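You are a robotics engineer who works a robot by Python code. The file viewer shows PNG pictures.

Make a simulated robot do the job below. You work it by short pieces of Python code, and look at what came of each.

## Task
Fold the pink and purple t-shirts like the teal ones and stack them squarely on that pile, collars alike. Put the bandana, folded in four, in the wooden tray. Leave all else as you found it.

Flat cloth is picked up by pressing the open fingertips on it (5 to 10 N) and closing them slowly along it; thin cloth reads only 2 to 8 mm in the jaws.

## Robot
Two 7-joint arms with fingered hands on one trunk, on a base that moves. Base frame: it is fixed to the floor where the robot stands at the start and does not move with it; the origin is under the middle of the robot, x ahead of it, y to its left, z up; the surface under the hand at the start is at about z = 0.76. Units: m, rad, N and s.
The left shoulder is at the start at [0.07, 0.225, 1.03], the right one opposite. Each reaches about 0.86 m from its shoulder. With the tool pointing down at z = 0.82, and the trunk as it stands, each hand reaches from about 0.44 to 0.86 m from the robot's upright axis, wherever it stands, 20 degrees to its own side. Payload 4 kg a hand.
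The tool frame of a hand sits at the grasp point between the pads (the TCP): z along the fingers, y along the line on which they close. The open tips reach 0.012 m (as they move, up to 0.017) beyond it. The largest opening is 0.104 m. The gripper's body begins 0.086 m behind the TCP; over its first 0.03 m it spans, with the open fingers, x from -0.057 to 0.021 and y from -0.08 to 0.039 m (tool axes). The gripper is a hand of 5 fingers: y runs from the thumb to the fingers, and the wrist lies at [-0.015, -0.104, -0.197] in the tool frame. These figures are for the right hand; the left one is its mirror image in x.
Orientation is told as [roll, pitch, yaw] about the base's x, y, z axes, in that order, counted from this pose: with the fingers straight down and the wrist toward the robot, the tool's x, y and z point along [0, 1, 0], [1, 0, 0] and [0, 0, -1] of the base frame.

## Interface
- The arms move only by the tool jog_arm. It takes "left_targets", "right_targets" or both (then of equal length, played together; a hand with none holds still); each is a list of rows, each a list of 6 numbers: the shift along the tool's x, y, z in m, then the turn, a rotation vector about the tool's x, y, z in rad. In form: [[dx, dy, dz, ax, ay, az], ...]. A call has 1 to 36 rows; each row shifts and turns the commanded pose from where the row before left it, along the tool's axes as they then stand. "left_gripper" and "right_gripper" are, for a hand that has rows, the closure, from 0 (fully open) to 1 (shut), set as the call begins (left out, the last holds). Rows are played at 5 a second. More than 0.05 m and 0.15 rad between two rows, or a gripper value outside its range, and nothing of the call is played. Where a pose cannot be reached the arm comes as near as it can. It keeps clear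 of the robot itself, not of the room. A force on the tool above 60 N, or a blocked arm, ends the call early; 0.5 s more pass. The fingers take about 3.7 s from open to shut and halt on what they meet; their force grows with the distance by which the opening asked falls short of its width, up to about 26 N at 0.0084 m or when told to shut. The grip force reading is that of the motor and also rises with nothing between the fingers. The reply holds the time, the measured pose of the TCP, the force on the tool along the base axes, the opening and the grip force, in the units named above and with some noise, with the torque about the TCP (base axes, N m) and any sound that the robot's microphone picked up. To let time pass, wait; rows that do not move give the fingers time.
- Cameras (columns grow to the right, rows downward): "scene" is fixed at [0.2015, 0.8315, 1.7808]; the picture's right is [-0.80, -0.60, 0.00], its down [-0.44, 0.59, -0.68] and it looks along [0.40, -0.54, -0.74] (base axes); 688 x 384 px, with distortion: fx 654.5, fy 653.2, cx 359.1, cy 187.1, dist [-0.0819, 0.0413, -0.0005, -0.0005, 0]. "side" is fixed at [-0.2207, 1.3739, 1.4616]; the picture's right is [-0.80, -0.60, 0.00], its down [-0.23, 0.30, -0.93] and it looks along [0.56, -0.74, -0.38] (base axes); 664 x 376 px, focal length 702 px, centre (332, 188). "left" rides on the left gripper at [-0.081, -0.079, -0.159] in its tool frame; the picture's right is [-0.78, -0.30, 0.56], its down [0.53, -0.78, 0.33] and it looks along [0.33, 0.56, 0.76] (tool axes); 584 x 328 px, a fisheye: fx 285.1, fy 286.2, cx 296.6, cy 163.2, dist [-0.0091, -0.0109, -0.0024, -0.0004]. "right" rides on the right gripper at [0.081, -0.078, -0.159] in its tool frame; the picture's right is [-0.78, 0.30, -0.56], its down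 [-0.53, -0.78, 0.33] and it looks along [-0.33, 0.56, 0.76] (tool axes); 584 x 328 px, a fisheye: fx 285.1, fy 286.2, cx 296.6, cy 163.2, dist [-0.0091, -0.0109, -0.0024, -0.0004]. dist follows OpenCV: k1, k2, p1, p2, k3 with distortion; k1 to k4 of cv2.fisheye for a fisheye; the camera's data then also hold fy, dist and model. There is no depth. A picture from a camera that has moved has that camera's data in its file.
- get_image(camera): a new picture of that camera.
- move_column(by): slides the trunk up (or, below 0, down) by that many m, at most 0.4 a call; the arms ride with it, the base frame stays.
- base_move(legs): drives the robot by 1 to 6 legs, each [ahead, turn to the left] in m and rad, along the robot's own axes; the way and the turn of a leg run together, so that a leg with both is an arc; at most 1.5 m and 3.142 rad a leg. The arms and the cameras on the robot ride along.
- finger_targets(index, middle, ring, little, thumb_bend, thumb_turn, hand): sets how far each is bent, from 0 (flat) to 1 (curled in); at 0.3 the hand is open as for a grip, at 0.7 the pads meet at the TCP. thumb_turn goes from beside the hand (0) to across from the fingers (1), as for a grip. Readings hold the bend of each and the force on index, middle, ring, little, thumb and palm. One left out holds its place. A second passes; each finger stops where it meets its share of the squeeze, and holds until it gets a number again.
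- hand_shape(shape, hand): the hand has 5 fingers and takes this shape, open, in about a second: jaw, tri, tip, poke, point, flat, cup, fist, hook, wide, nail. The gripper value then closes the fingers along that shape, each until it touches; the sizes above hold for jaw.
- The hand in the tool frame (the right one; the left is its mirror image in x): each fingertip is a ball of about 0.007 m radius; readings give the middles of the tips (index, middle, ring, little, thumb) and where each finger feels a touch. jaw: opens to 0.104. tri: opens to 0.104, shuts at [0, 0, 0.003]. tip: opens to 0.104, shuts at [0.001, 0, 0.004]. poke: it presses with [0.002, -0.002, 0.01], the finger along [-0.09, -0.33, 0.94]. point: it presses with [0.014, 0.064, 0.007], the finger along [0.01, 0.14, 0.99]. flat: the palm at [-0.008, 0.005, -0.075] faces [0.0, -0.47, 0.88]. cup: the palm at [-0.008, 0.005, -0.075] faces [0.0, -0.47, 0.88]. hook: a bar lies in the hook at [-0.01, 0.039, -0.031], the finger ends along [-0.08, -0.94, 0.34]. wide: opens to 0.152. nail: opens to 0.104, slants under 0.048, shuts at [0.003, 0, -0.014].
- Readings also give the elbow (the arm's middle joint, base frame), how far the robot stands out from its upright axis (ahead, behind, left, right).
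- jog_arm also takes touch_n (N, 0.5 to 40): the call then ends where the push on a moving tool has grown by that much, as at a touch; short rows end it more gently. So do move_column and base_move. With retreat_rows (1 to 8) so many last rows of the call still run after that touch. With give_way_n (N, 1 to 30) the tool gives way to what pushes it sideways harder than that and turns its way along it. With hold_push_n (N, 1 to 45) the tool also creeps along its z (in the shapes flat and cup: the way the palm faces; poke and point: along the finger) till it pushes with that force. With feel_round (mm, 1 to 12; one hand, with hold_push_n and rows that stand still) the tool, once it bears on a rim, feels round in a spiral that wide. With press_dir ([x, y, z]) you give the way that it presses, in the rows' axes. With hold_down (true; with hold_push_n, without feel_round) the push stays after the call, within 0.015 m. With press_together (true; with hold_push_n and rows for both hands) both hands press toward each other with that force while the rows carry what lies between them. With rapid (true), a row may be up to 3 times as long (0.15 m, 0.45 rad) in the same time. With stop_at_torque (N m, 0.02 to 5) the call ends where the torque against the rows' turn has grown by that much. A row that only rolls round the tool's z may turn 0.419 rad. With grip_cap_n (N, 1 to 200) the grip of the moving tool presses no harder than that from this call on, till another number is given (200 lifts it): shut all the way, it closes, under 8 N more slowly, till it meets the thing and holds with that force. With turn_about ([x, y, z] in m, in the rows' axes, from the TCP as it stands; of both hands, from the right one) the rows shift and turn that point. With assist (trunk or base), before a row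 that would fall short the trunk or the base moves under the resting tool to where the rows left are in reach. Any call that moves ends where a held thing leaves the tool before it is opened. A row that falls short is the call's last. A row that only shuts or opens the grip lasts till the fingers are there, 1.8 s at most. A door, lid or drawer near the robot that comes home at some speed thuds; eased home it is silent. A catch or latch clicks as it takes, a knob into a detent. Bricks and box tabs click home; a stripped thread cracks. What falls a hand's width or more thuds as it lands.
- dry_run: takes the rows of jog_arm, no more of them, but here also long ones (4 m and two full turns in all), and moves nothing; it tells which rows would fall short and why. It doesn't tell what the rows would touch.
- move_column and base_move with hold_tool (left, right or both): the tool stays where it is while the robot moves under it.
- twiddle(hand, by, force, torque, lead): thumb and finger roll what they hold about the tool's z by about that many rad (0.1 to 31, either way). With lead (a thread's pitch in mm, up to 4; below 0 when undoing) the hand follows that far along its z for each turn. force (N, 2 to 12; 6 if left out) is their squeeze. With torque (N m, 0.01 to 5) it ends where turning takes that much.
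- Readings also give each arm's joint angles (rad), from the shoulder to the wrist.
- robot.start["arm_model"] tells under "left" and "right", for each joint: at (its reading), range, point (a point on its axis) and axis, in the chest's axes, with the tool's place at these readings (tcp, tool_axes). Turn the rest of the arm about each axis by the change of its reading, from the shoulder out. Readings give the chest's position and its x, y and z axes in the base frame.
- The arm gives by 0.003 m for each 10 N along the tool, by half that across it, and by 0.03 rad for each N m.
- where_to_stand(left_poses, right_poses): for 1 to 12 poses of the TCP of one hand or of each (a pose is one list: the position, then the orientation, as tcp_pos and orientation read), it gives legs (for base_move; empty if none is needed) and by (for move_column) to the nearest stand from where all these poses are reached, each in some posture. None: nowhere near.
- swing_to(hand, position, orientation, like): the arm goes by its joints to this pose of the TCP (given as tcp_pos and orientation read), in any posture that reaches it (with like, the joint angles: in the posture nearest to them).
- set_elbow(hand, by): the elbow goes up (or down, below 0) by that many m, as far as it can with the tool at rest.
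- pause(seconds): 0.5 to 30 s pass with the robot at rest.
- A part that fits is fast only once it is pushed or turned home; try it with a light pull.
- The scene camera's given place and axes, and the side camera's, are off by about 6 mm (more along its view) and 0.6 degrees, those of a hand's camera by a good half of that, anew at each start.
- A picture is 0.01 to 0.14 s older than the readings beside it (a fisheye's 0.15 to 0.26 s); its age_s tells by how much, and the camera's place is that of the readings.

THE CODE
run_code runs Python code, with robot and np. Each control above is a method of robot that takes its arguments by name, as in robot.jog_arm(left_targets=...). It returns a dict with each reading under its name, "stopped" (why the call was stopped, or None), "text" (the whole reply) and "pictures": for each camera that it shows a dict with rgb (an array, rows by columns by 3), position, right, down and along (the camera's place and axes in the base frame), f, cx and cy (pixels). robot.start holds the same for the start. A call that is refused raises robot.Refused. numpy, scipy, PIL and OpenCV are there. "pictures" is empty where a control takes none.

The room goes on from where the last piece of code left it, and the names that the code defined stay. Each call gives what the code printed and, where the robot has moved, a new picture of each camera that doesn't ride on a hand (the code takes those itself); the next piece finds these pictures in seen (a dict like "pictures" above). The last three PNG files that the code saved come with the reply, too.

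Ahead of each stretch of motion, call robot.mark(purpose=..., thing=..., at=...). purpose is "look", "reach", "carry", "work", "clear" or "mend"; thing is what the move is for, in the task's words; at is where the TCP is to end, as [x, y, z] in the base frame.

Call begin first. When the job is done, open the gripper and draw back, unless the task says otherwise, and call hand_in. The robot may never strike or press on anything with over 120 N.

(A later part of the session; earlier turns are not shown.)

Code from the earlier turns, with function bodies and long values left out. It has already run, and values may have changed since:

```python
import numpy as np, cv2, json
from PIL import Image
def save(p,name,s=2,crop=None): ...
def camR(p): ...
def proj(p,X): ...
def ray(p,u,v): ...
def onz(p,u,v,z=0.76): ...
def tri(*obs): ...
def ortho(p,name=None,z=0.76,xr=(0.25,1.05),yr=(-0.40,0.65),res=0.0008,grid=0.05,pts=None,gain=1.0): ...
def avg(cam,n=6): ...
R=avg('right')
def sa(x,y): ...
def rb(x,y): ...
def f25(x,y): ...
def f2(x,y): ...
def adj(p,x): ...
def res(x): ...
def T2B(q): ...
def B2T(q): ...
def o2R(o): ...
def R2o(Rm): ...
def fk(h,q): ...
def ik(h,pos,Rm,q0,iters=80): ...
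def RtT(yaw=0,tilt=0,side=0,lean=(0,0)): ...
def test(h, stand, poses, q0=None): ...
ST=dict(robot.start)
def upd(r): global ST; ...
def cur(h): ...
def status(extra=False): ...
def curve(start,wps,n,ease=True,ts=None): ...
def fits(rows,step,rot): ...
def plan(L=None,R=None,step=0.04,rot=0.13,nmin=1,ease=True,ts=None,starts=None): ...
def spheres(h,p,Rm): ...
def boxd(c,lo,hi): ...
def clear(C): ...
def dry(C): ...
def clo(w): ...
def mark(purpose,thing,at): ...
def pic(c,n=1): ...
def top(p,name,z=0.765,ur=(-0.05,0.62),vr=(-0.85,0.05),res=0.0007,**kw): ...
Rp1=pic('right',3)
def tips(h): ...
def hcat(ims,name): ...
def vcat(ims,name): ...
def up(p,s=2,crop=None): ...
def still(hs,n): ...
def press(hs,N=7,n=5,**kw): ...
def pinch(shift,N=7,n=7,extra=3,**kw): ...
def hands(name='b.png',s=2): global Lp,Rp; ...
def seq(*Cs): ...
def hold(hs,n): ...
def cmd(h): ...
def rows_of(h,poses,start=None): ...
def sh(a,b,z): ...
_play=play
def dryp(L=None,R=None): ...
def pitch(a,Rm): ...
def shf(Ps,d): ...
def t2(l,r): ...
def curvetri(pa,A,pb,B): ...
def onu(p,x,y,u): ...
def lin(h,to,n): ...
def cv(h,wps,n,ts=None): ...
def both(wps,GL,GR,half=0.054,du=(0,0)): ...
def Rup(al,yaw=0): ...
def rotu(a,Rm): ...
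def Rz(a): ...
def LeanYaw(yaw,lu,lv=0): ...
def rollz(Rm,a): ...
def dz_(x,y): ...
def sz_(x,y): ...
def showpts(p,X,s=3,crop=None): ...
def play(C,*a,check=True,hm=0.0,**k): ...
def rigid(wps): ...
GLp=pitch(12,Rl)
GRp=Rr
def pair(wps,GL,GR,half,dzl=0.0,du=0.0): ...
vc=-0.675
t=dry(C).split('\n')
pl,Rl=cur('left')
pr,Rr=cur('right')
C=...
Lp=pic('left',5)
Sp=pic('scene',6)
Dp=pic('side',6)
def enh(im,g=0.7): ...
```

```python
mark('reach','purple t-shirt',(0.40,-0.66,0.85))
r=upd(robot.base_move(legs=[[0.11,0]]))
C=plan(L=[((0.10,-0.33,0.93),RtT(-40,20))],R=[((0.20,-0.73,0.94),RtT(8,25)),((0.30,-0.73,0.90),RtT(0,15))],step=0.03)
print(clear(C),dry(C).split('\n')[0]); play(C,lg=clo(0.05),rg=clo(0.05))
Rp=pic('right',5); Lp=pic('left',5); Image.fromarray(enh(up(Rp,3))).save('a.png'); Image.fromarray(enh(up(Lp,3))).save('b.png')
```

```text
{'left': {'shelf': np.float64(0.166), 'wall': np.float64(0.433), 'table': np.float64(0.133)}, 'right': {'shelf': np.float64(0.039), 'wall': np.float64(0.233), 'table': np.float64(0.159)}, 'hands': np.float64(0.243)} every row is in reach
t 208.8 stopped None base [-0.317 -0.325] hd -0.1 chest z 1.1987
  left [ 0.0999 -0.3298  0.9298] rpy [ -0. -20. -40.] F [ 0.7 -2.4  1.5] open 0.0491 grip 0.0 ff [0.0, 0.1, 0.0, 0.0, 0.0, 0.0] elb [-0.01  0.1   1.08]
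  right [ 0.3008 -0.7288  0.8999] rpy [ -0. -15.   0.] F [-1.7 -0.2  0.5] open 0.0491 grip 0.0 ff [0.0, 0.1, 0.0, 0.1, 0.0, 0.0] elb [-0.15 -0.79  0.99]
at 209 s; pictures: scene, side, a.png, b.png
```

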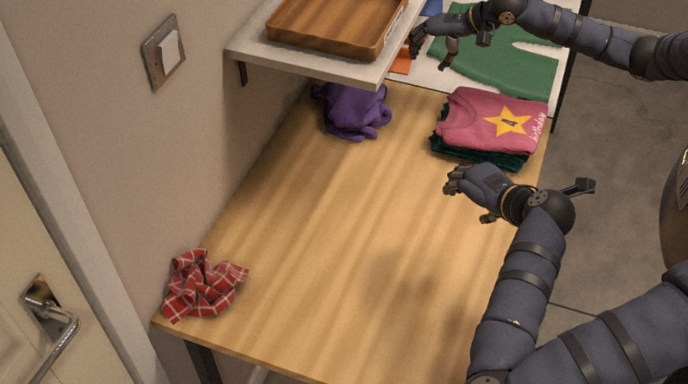

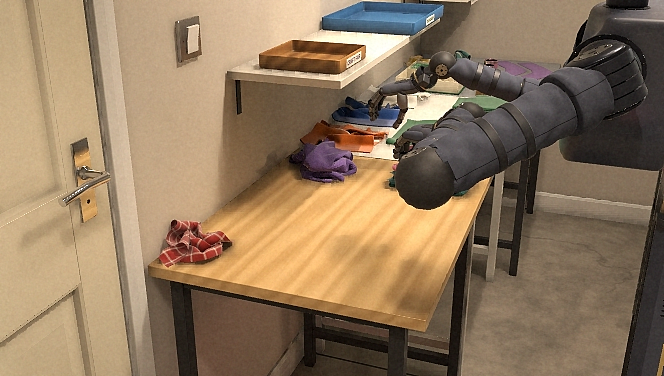

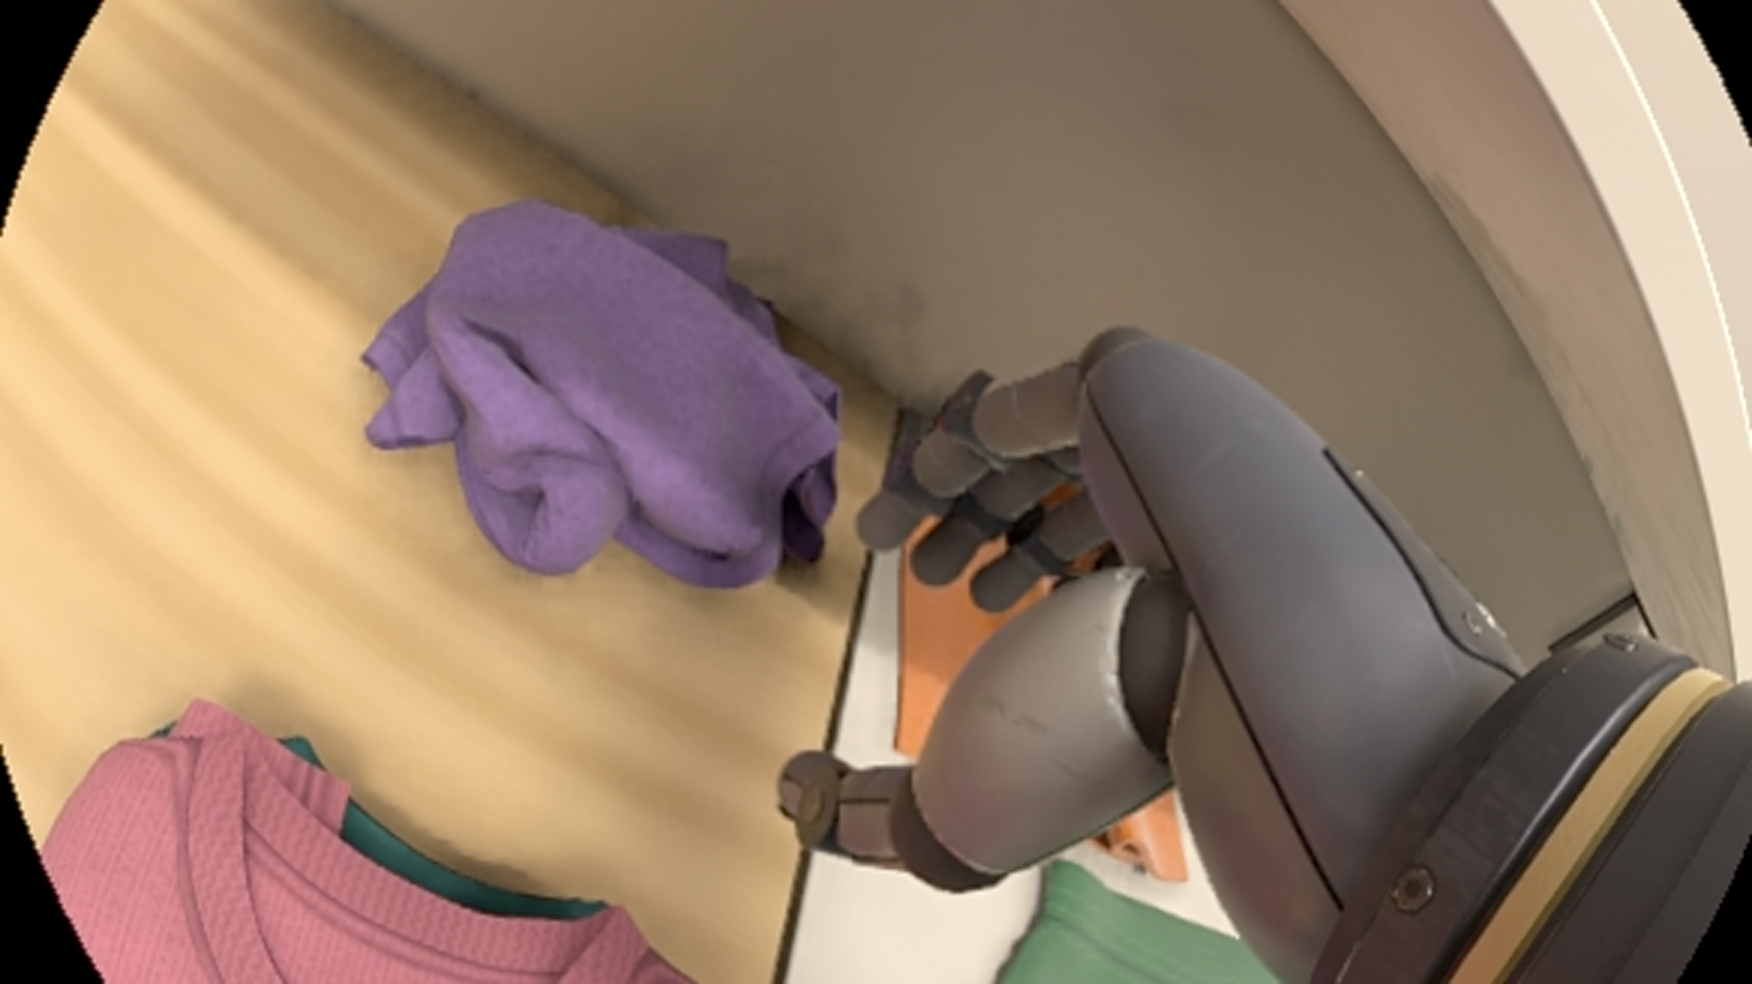

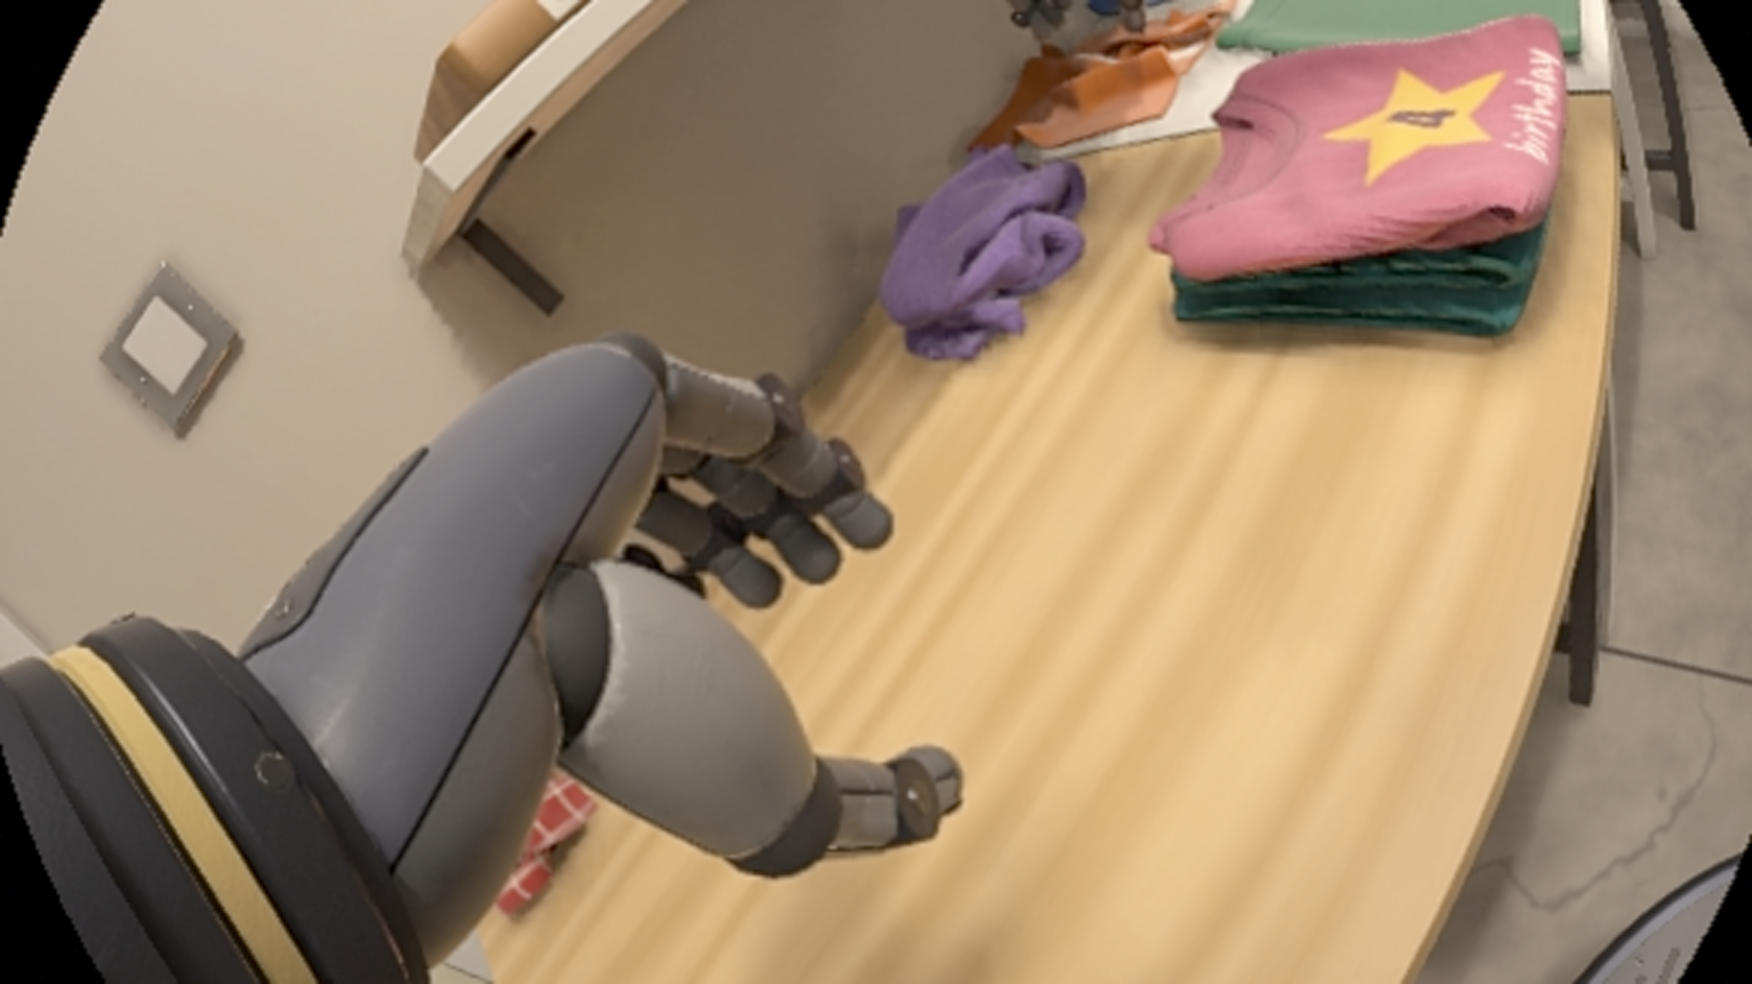

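```python
def f3(x,y): return ((x+.5)/3-.5,(y+.5)/3-.5)
Sp=pic('scene',4); Dp=pic('side',4)
print('tip1',tri((Rp,*f3(368,435)),(Lp,*f3(1020,330)),(Sp,300+(1412-879)/7,70+475/7),(Dp,282+(1458-904)/9,132+437/9)))
print('tip2',tri((Rp,*f3(362,357)),(Lp,*f3(970,357)),(Sp,300+(1308-879)/7,70+497/7),(Dp,282+(1345-904)/9,132+447/9)))
print('bulge',tri((Rp,*f3(548,572)),(Lp,*f3(1085,243)),(Sp,300+(1520-879)/7,70+320/7)))
print('hem top',tri((Rp,*f3(836,432)),(Lp,*f3(1012,165)),(Dp,282+(1375-904)/9,132+87/9)))
hcat([enh(up(Rp,9,(105,80,195,200))),enh(top(Rp,None,z=0.775,ur=(0.32,0.52),vr=(-0.70,-0.52),res=0.0002,grid=0.02))],'a.png')
```

```text
tip1 (array([ 0.3686, -0.5815,  0.7676]), [0.0015, 0.0005, 0.0018, 0.0011])
tip2 (array([ 0.3962, -0.5574,  0.7695]), [0.0021, 0.0025, 0.0022, 0.001])
bulge (array([ 0.3606, -0.6661,  0.768 ]), [0.0006, 0.0008, 0.0008])
hem top (array([ 0.4565, -0.737 ,  0.8129]), [0.0063, 0.0104, 0.0053])
at 209 s; pictures: a.png
```

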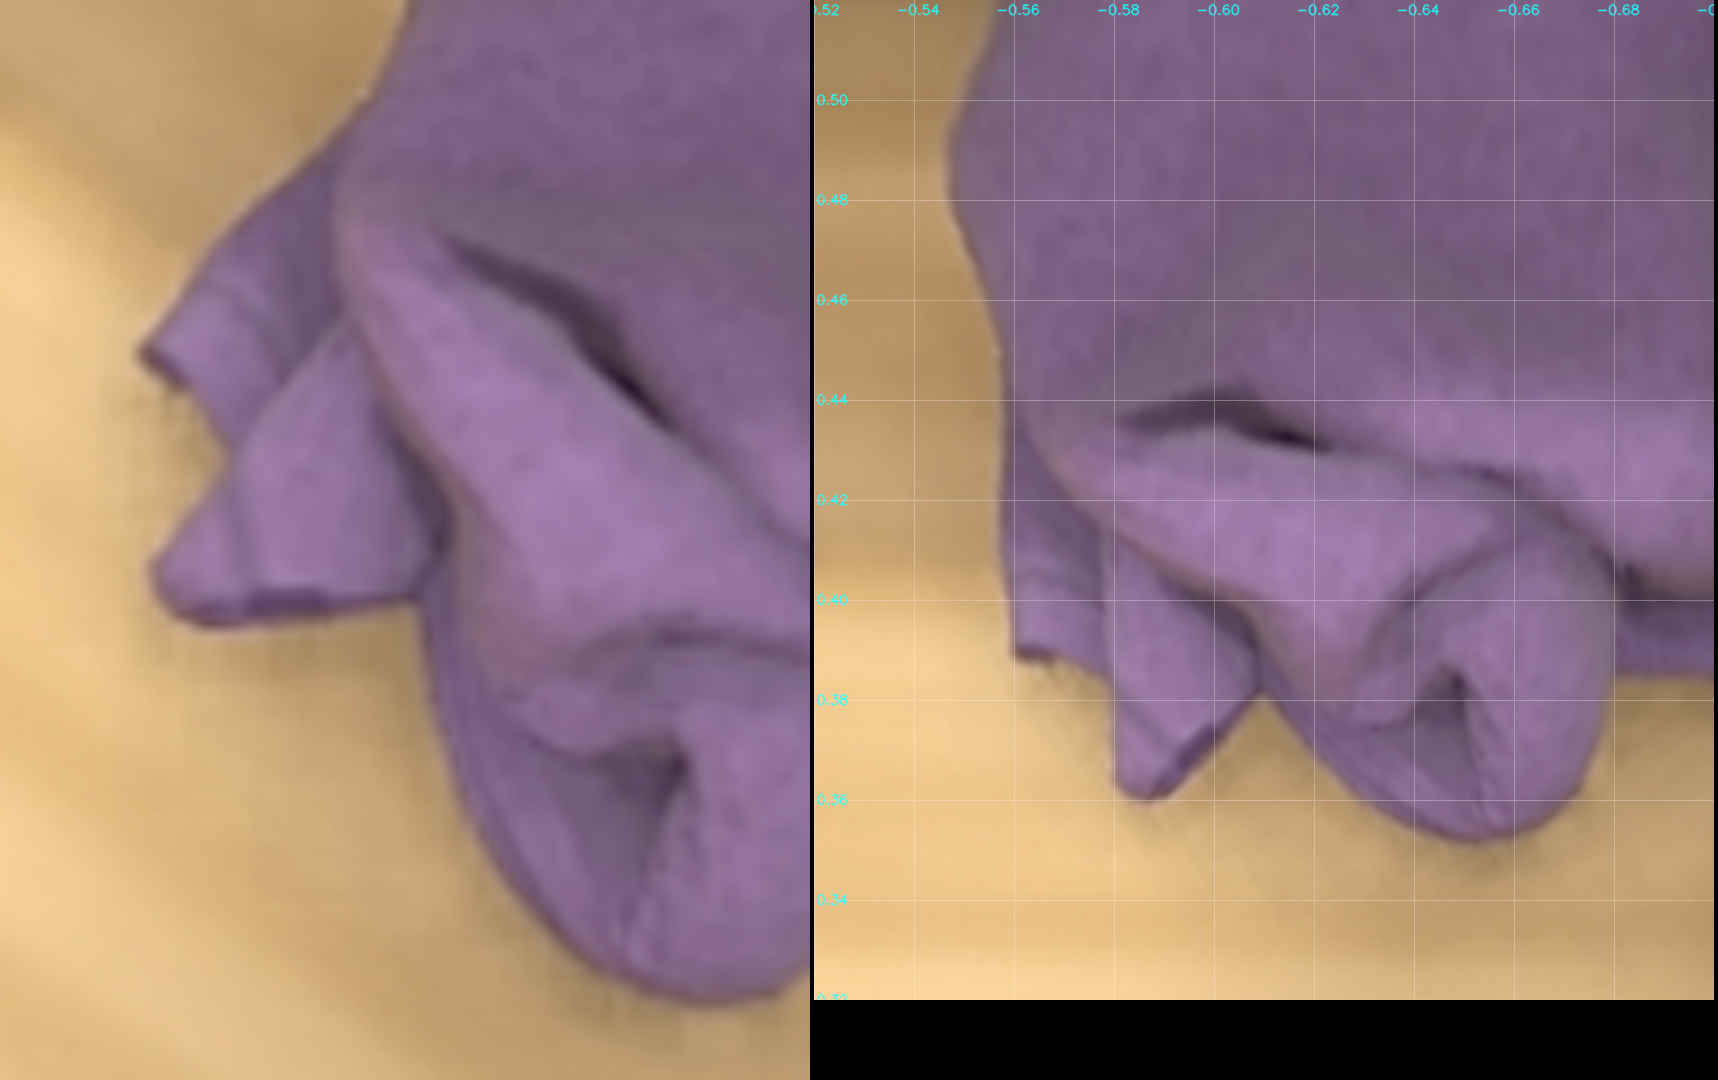

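```python
mark('reach','purple t-shirt',(0.377,-0.588,0.773))
GP=LeanYaw(82,10)
C=plan(L=[((0.08,-0.2,0.94),RtT(-45,20)),((0.06,-0.03,0.95),RtT(-50,25))],R=[((0.315,-0.64,0.85),LeanYaw(40,22)),((0.372,-0.588,0.80),GP)],step=0.03,ts=[1,2])
print(clear(C),dry(C).split('\n')[0]); play(C,rg=clo(0.036))
Rp=pic('right',3); hcat([enh(up(Rp,2)),enh(top(Rp,None,z=0.77,ur=(0.32,0.5),vr=(-0.68,-0.50),res=0.0003,grid=0.02,pts=tips('right')))],'a.png')
```

```text
{'left': {'shelf': np.float64(0.171), 'wall': np.float64(0.435), 'table': np.float64(0.188)}, 'right': {'shelf': np.float64(0.018), 'wall': np.float64(0.176), 'table': np.float64(0.053)}, 'hands': np.float64(0.264)} every row is in reach
t 212.6 stopped None base [-0.317 -0.325] hd -0.1 chest z 1.2
  left [ 0.0592 -0.0308  0.9508] rpy [ -0. -25. -50.] F [ 2.1 -1.1  1.1] open 0.0491 grip 0.0 ff [0.0, 0.0, 0.0, 0.0, 0.1, 0.0] elb [-0.31  0.22  1.2 ]
  right [ 0.3716 -0.5887  0.7999] rpy [-10.  -1.  82.] F [-0.5  0.5 -0.2] open 0.0346 grip 0.2 ff [0.0, 0.1, 0.0, 0.1, 0.0, 0.0] elb [ 0.04 -0.65  1.06]
at 213 s; pictures: scene, side, a.png
```

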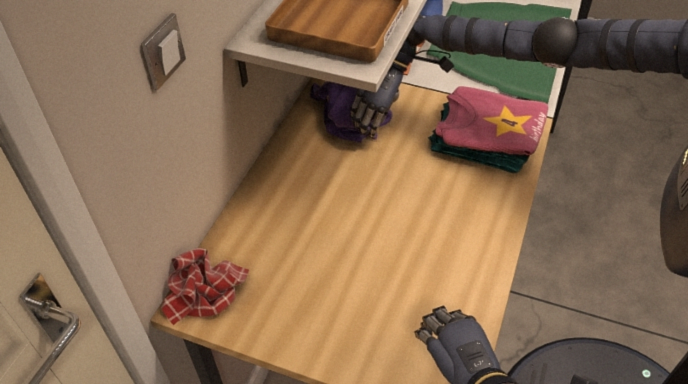

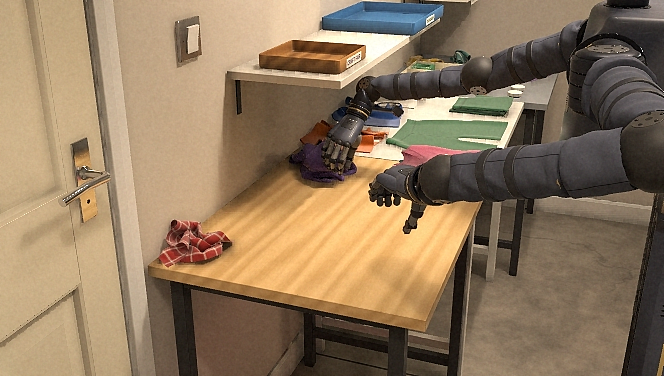

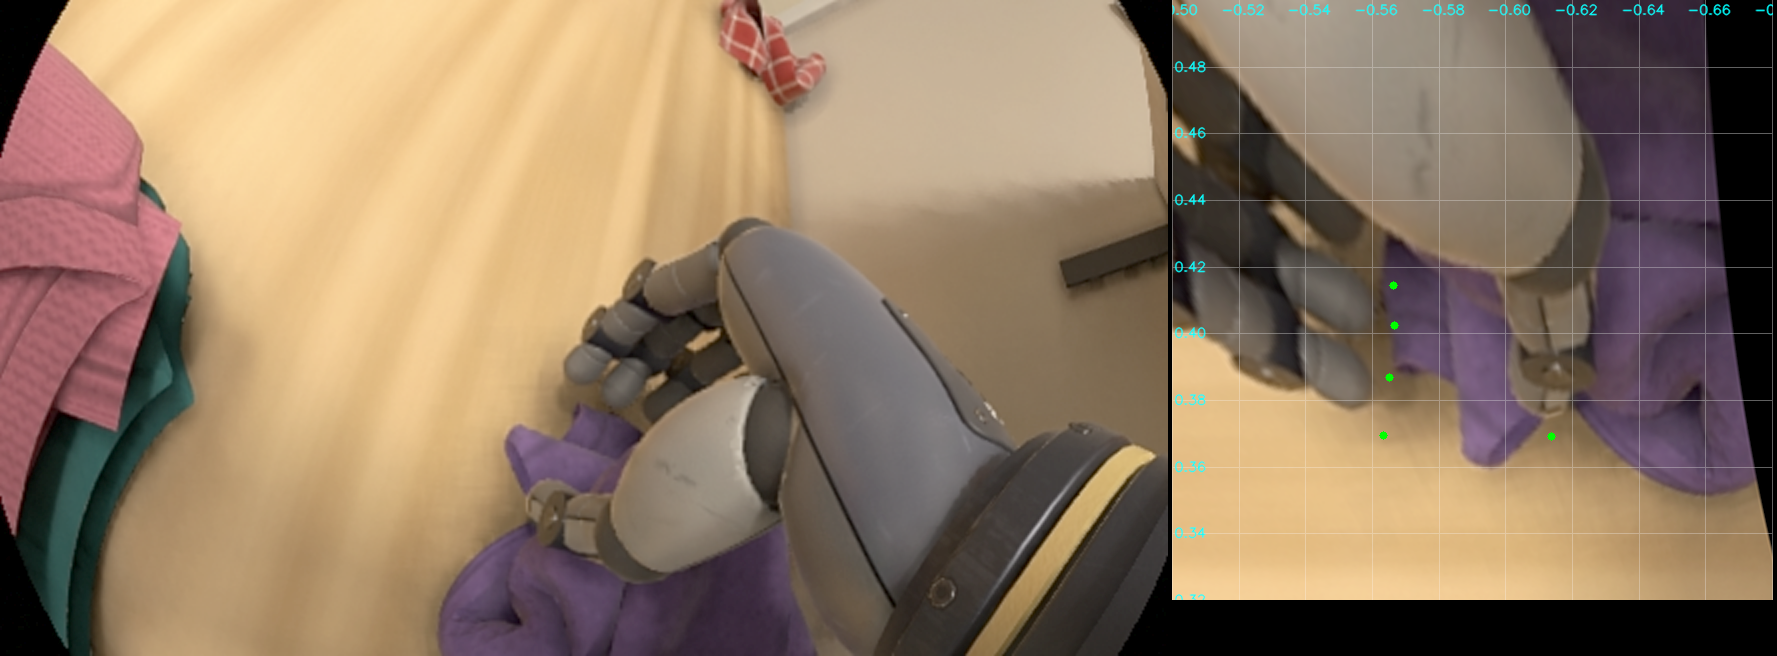

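```python
play(plan(R=[((0.381,-0.589,0.776),GP)],step=0.012),quiet=True)
r=press(['right'],7,4)
r=pinch({'right':(0,0,0)},N=7,n=6,extra=3); print(ST['right_fingertips'])
mark('carry','purple t-shirt',(0.17,-0.27,1.35))
C=plan(R=[((0.378,-0.53,0.805),LeanYaw(80,14)),((0.35,-0.40,0.82),LeanYaw(70,22)),((0.27,-0.28,0.87),LeanYaw(55,25))],step=0.03)
print(clear(C),dry(C).split('\n')[0]); play(C)
hands(); Sp=pic('scene',3); Image.fromarray(enh(up(Sp,4,(240,60,560,300)))).save('a.png')
```

```text
t 214.1 stopped None base [-0.317 -0.325] hd -0.1 chest z 1.1977
  left [ 0.059  -0.0304  0.9509] rpy [ -0. -25. -50.] F [-0.4 -1.1  0.7] open 0.0491 grip 0.1 ff [0.0, 0.0, 0.1, 0.0, 0.0, 0.0] elb [-0.31  0.22  1.19]
  right [ 0.3741 -0.5883  0.7882] rpy [-10.  -1.  82.] F [-1.6  0.1  0.2] open 0.0346 grip 0.1 ff [0.0, 0.0, 0.0, 0.0, 0.1, 0.0] elb [ 0.06 -0.62  1.1 ]
t 216.0 stopped None base [-0.317 -0.325] hd -0.1 chest z 1.1977
  left [ 0.0591 -0.0305  0.951 ] rpy [ -0. -25. -50.] F [-0.6 -1.2  0.8] open 0.0491 grip 0.1 ff [0.1, 0.0, 0.0, 0.1, 0.2, 0.1] elb [-0.31  0.22  1.19]
  right [ 0.3733 -0.5872  0.7852] rpy [-10.  -1.  82.] F [-1.7  0.1  0.7] open 0.0 grip 18.7 ff [0.0, 0.0, 0.1, 0.1, 0.0, 0.0] elb [ 0.06 -0.62  1.09]
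[[0.0064, 0.0036, 0.0053], [-0.0106, -0.0002, 0.0032], [-0.0274, 0.0, 0.0008], [-0.0426, 0.0018, -0.0115], [0.0003, -0.0058, 0.004]]
{'right': {'shelf': np.float64(0.019), 'wall': np.float64(0.172), 'table': np.float64(0.043)}} every row is in reach
t 219.7 stopped None base [-0.317 -0.325] hd -0.1 chest z 1.1994
  left [ 0.059  -0.0303  0.951 ] rpy [ -0. -25. -50.] F [ 0.2 -1.   0.3] open 0.0491 grip 0.1 ff [0.0, 0.0, 0.1, 0.0, 0.1, 0.0] elb [-0.31  0.22  1.2 ]
  right [ 0.271  -0.2811  0.8704] rpy [-21. -14.  57.] F [-1.6  0.  -0.6] open 0.0 grip 3.2 ff [0.0, 0.0, 0.0, 0.0, 0.1, 0.0] elb [-0.05 -0.59  0.93]
at 220 s; pictures: scene, side, b.png, a.png
```

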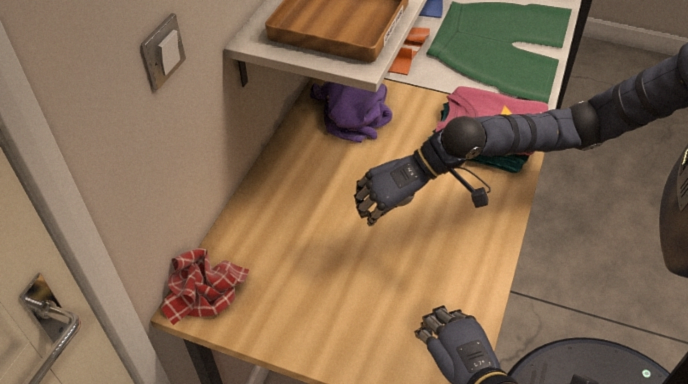

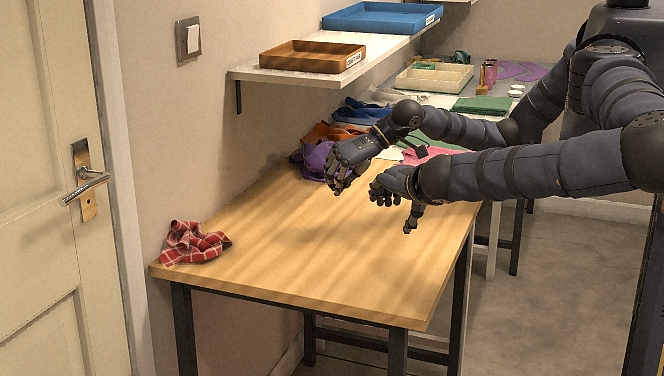

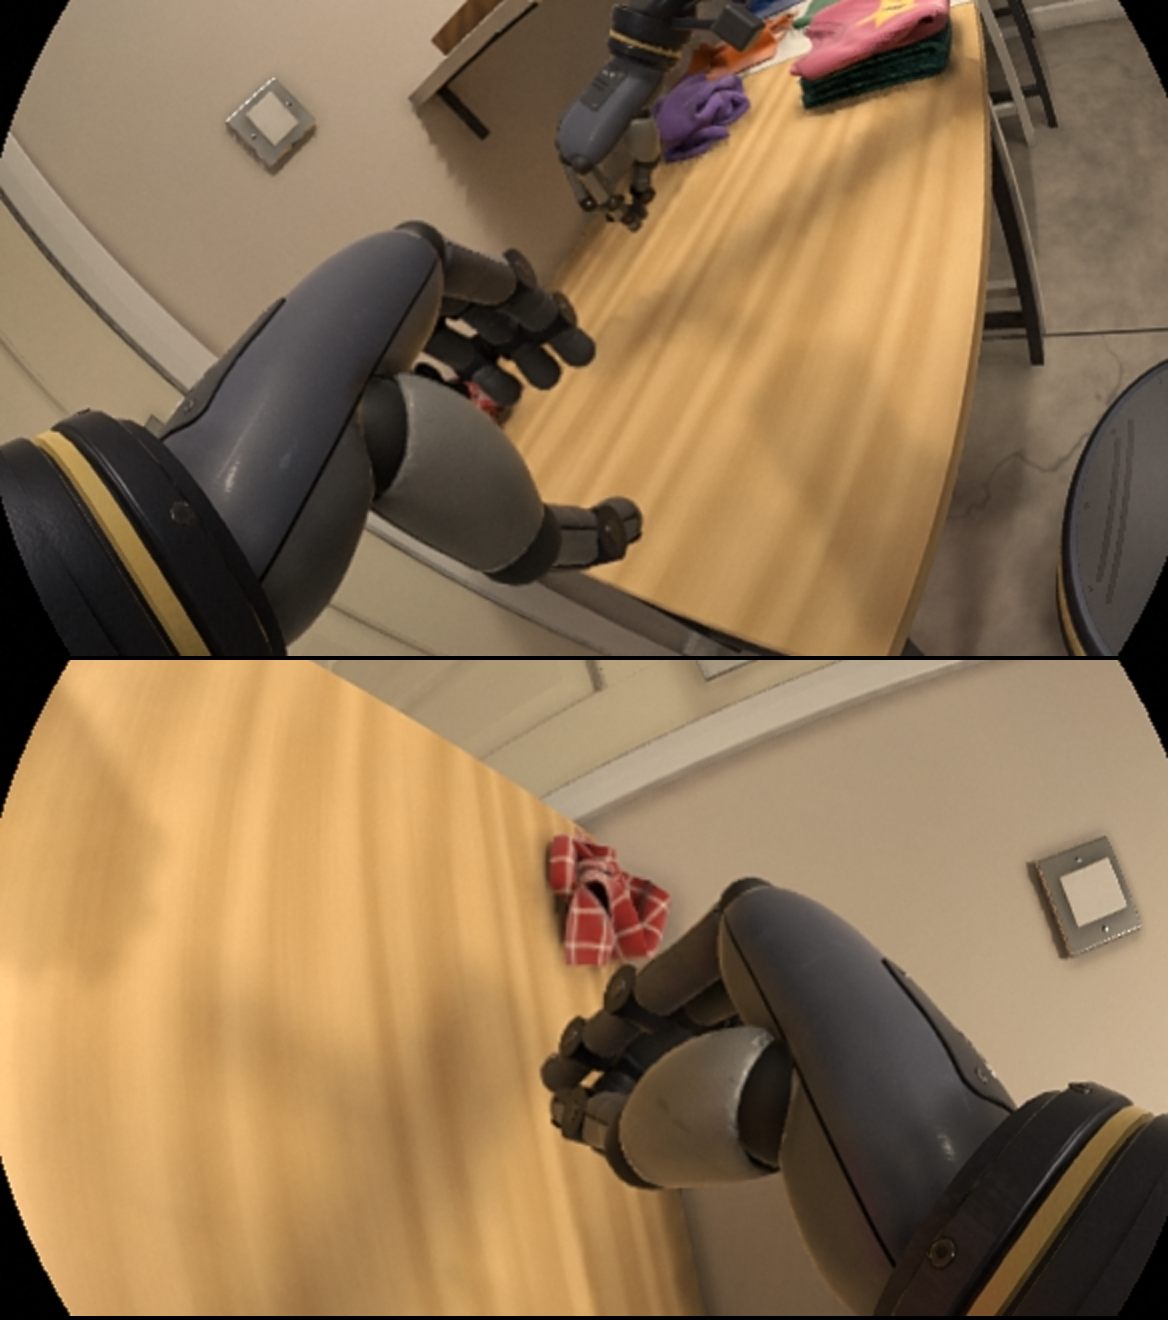

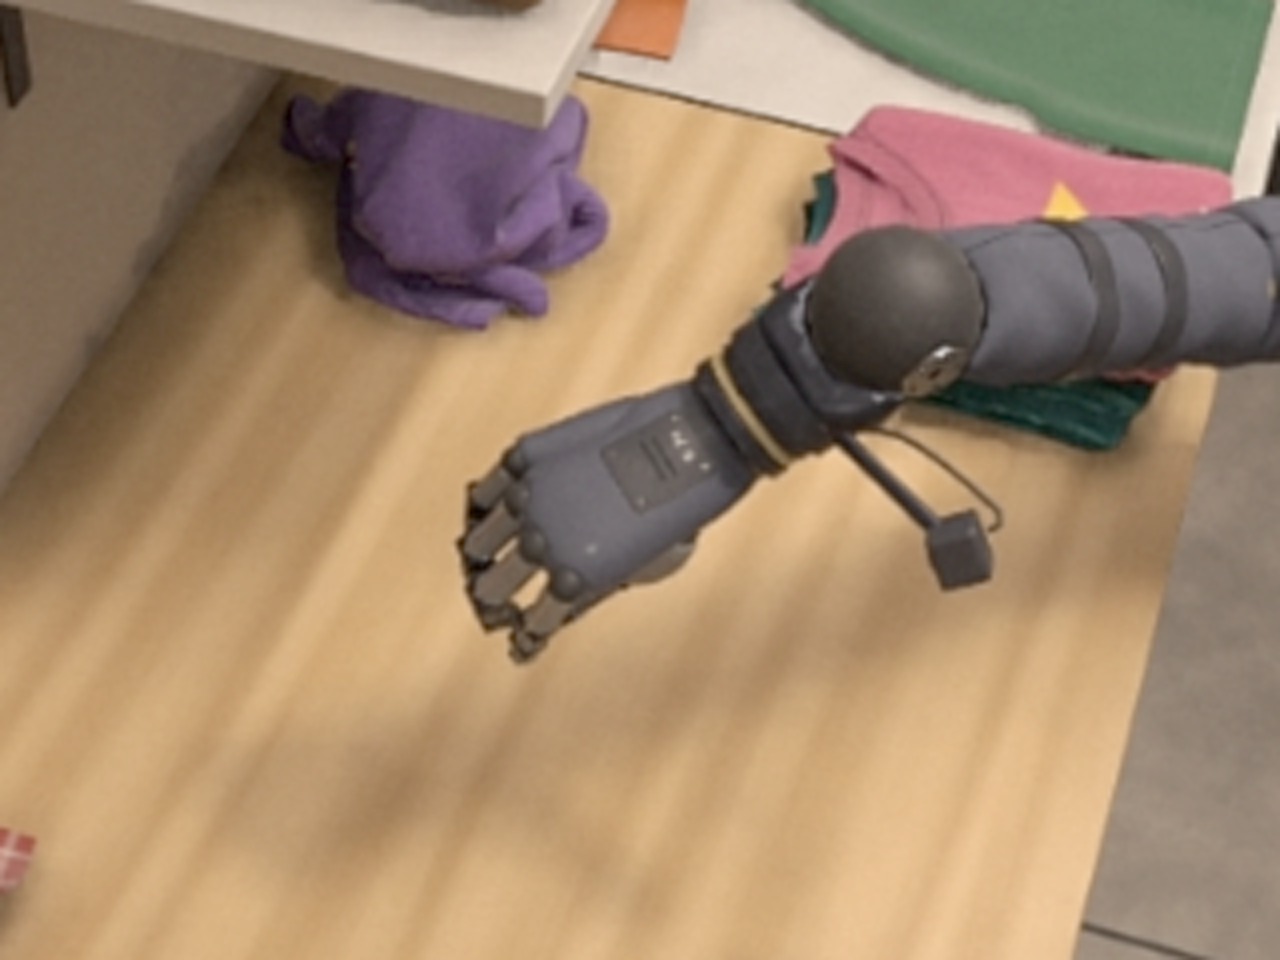

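```python
def play(C,lg=None,rg=None,quiet=False,check=True,hm=0.0,tol=0.005,**k):
    n=len(next(iter(C.values()))); D={h:(C[h] if h in C else [cur(h)]*n) for h in ('left','right')}
    c=clear(D)
    if check:
        for h in C: assert c[h]['shelf']>0.005 and c[h]['wall']>0.005,c
        assert c['hands']>hm,c
        Cd={h:(C[h] if n<=36 else [C[h][i] for i in np.linspace(0,n-1,36).round().astype(int)]) for h in C}
        t=dry(Cd); assert t.startswith('every'),t
    r=_play(C,lg=lg,rg=rg,quiet=quiet,**k)
    for h in C:
        e=np.linalg.norm(cur(h)[0]-C[h][-1][0])
        if e>tol or r['stopped']:
            if quiet: status()
            raise Exception('%s ended %.4f off; stopped: %s'%(h,e,r['stopped']))
    return r
mark('mend','purple t-shirt',(0.381,-0.589,0.773))
r=upd(robot.move_column(by=-0.06)); print(r['stopped'],r['chest position'])
GP=LeanYaw(80,14)
C=plan(R=[((0.33,-0.45,0.825),LeanYaw(70,22)),((0.373,-0.58,0.805),GP),((0.381,-0.589,0.777),GP)],step=0.03)
play(C,rg=clo(0.036))
r=press(['right'],7,4); assert ST['right_wrist_force'][2]>3
r=pinch({'right':(0,0,0)},N=7,n=6,extra=3); print(ST['right_fingertips'])
mark('carry','purple t-shirt',(0.17,-0.27,1.35))
play(plan(R=[((0.378,-0.55,0.805),LeanYaw(80,16))],step=0.02))
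hands()
```

```text
None [0.0775, 0.0053, 1.1389]
t 225.0 stopped None base [-0.317 -0.325] hd -0.1 chest z 1.1389
  left [ 0.0595 -0.0306  0.8912] rpy [ -0. -25. -50.] F [ 0.8 -1.5  1.1] open 0.0491 grip 0.1 ff [0.0, 0.0, 0.1, 0.0, 0.0, 0.0] elb [-0.31  0.22  1.13]
  right [ 0.3811 -0.5891  0.776 ] rpy [-14.  -3.  80.] F [-1.1  0.2  0.2] open 0.0348 grip 0.1 ff [0.0, 0.0, 0.0, 0.1, 0.0, 0.1] elb [ 0.02 -0.68  0.99]
t 226.2 stopped None base [-0.317 -0.325] hd -0.1 chest z 1.139
  left [ 0.0584 -0.0305  0.8916] rpy [  0. -25. -50.] F [ 2.  -2.   0.5] open 0.0491 grip 0.1 ff [0.0, 0.0, 0.0, 0.0, 0.0, 0.1] elb [-0.31  0.22  1.13]
  right [ 0.3818 -0.5886  0.774 ] rpy [-14.  -2.  80.] F [-3.1 -0.3  6.9] open 0.0354 grip 0.1 ff [0.0, 0.0, 0.0, 0.0, 6.5, 0.0] elb [ 0.02 -0.68  1.  ]
t 229.8 stopped None base [-0.317 -0.325] hd -0.1 chest z 1.1389
  left [ 0.0587 -0.0304  0.8915] rpy [ -0. -25. -50.] F [ 0.3 -0.9  0.4] open 0.0491 grip 0.1 ff [0.0, 0.1, 0.0, 0.0, 0.1, 0.0] elb [-0.31  0.22  1.13]
  right [ 0.3833 -0.5869  0.7738] rpy [-14.  -3.  80.] F [-0.1  0.7  6. ] open 0.0 grip 25.8 ff [4.9, 0.0, 0.1, 0.0, 0.0, 0.0] elb [ 0.02 -0.67  1.  ]
[[0.0068, 0.0037, 0.0042], [-0.0146, 0.0032, 0.0049], [-0.0275, 0.0002, 0.0006], [-0.0422, 0.002, -0.0118], [-0.0028, -0.0065, 0.0045]]
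t 231.0 stopped None base [-0.317 -0.325] hd -0.1 chest z 1.1389
  left [ 0.0594 -0.0306  0.8914] rpy [ -0. -25. -50.] F [ 1.2 -1.3 -1. ] open 0.0491 grip 0.0 ff [0.1, 0.0, 0.0, 0.0, 0.0, 0.1] elb [-0.31  0.22  1.13]
  right [ 0.3768 -0.5514  0.8034] rpy [-15.  -2.  81.] F [-1.4 -0.   0.3] open 0.0 grip 11.6 ff [0.1, 0.0, 0.0, 0.0, 0.0, 0.0] elb [ 0.01 -0.69  0.98]
at 231 s; pictures: scene, side, b.png
```

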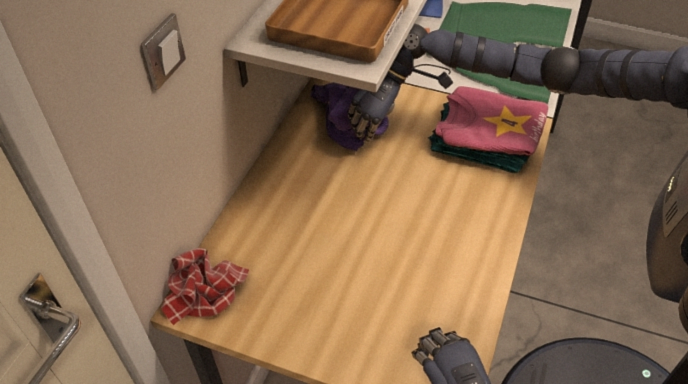

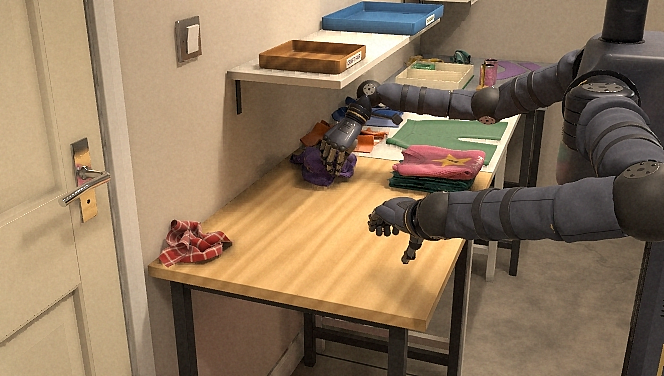

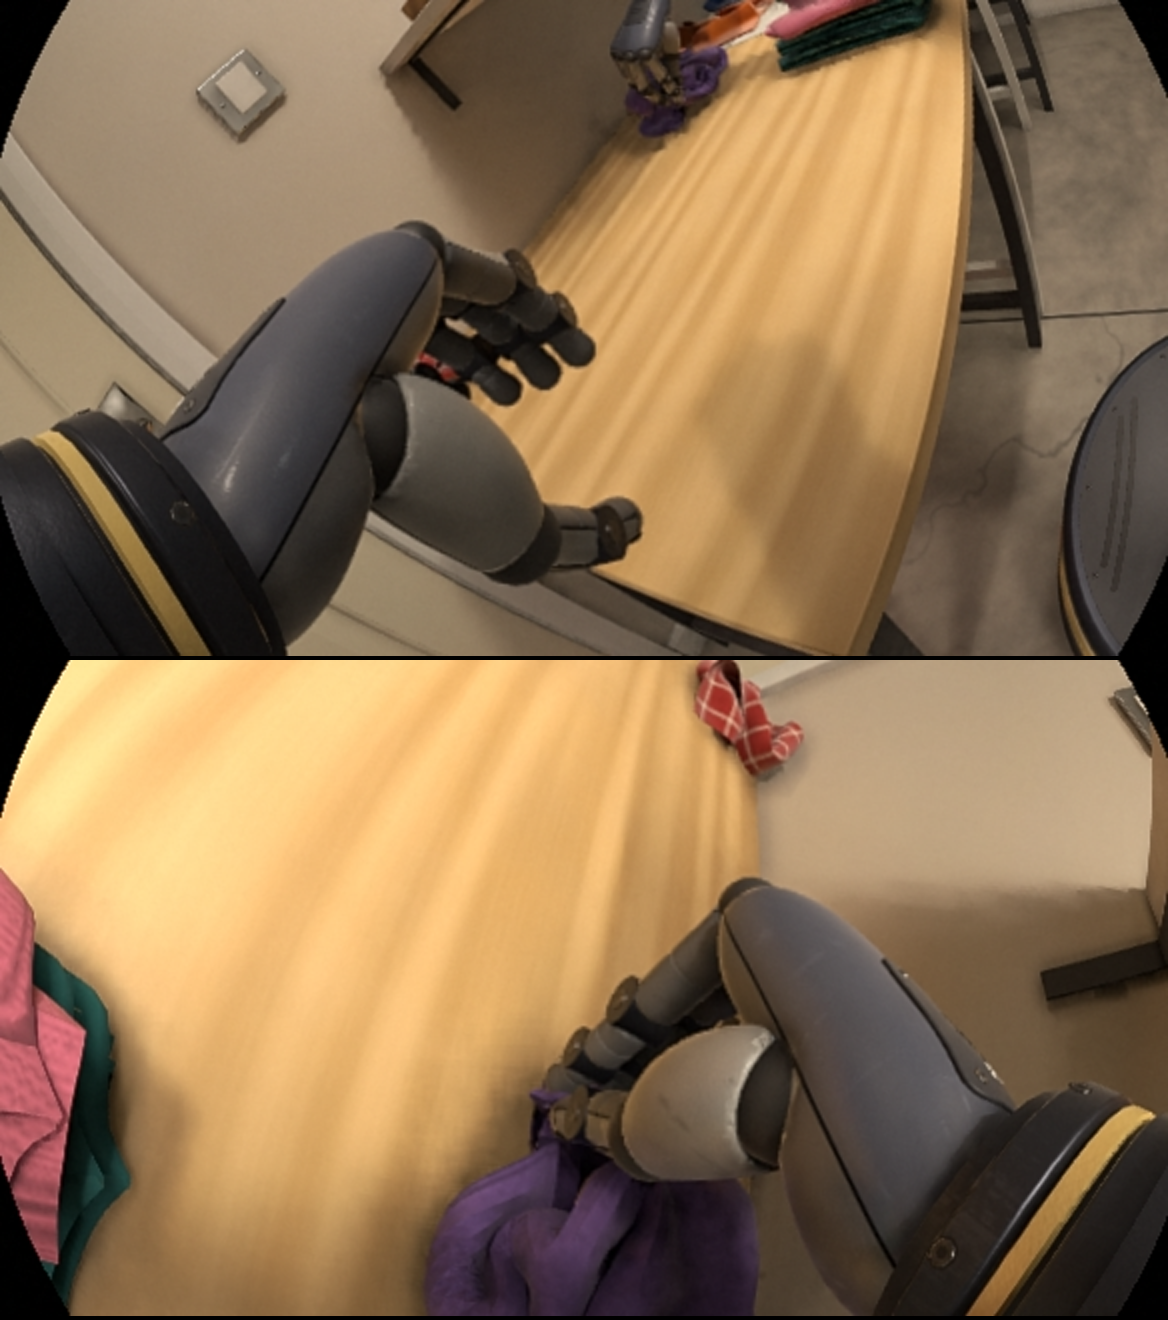

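```python
print(ST['right_fingertips'])
C=plan(R=[((0.35,-0.40,0.82),LeanYaw(70,22)),((0.29,-0.28,0.87),LeanYaw(55,25)),((0.22,-0.24,1.0),LeanYaw(45,25))],step=0.028)
play(C); print(ST['right_fingertips'])
hands(); Sp=pic('scene',3); Dp=pic('side',3); hcat([enh(up(Sp,3,(240,30,520,300))),enh(up(Dp,3,(240,60,500,280)))],'a.png')
```

```text
[[0.0053, 0.0044, 0.0042], [-0.0123, 0.0053, 0.0062], [-0.0275, 0.0002, 0.0006], [-0.0422, 0.002, -0.0118], [-0.0024, -0.0064, 0.0039]]
t 237.6 stopped None base [-0.317 -0.325] hd -0.1 chest z 1.1389
  left [ 0.0593 -0.0303  0.8909] rpy [ -0. -25. -50.] F [ 1.3 -1.1  0.3] open 0.0491 grip 0.0 ff [0.0, 0.0, 0.0, 0.0, 0.0, 0.0] elb [-0.31  0.22  1.13]
  right [ 0.2199 -0.2396  1.0002] rpy [-18. -17.  48.] F [ 0.2 -1.3  0.4] open 0.0 grip 11.6 ff [0.0, 0.1, 0.0, 0.0, 0.0, 0.0] elb [ 0.03 -0.57  0.96]
[[0.0053, 0.0044, 0.0042], [-0.0123, 0.0053, 0.0062], [-0.0275, 0.0002, 0.0006], [-0.0422, 0.002, -0.0118], [-0.0024, -0.0064, 0.0039]]
at 239 s; pictures: scene, side, b.png, a.png
```

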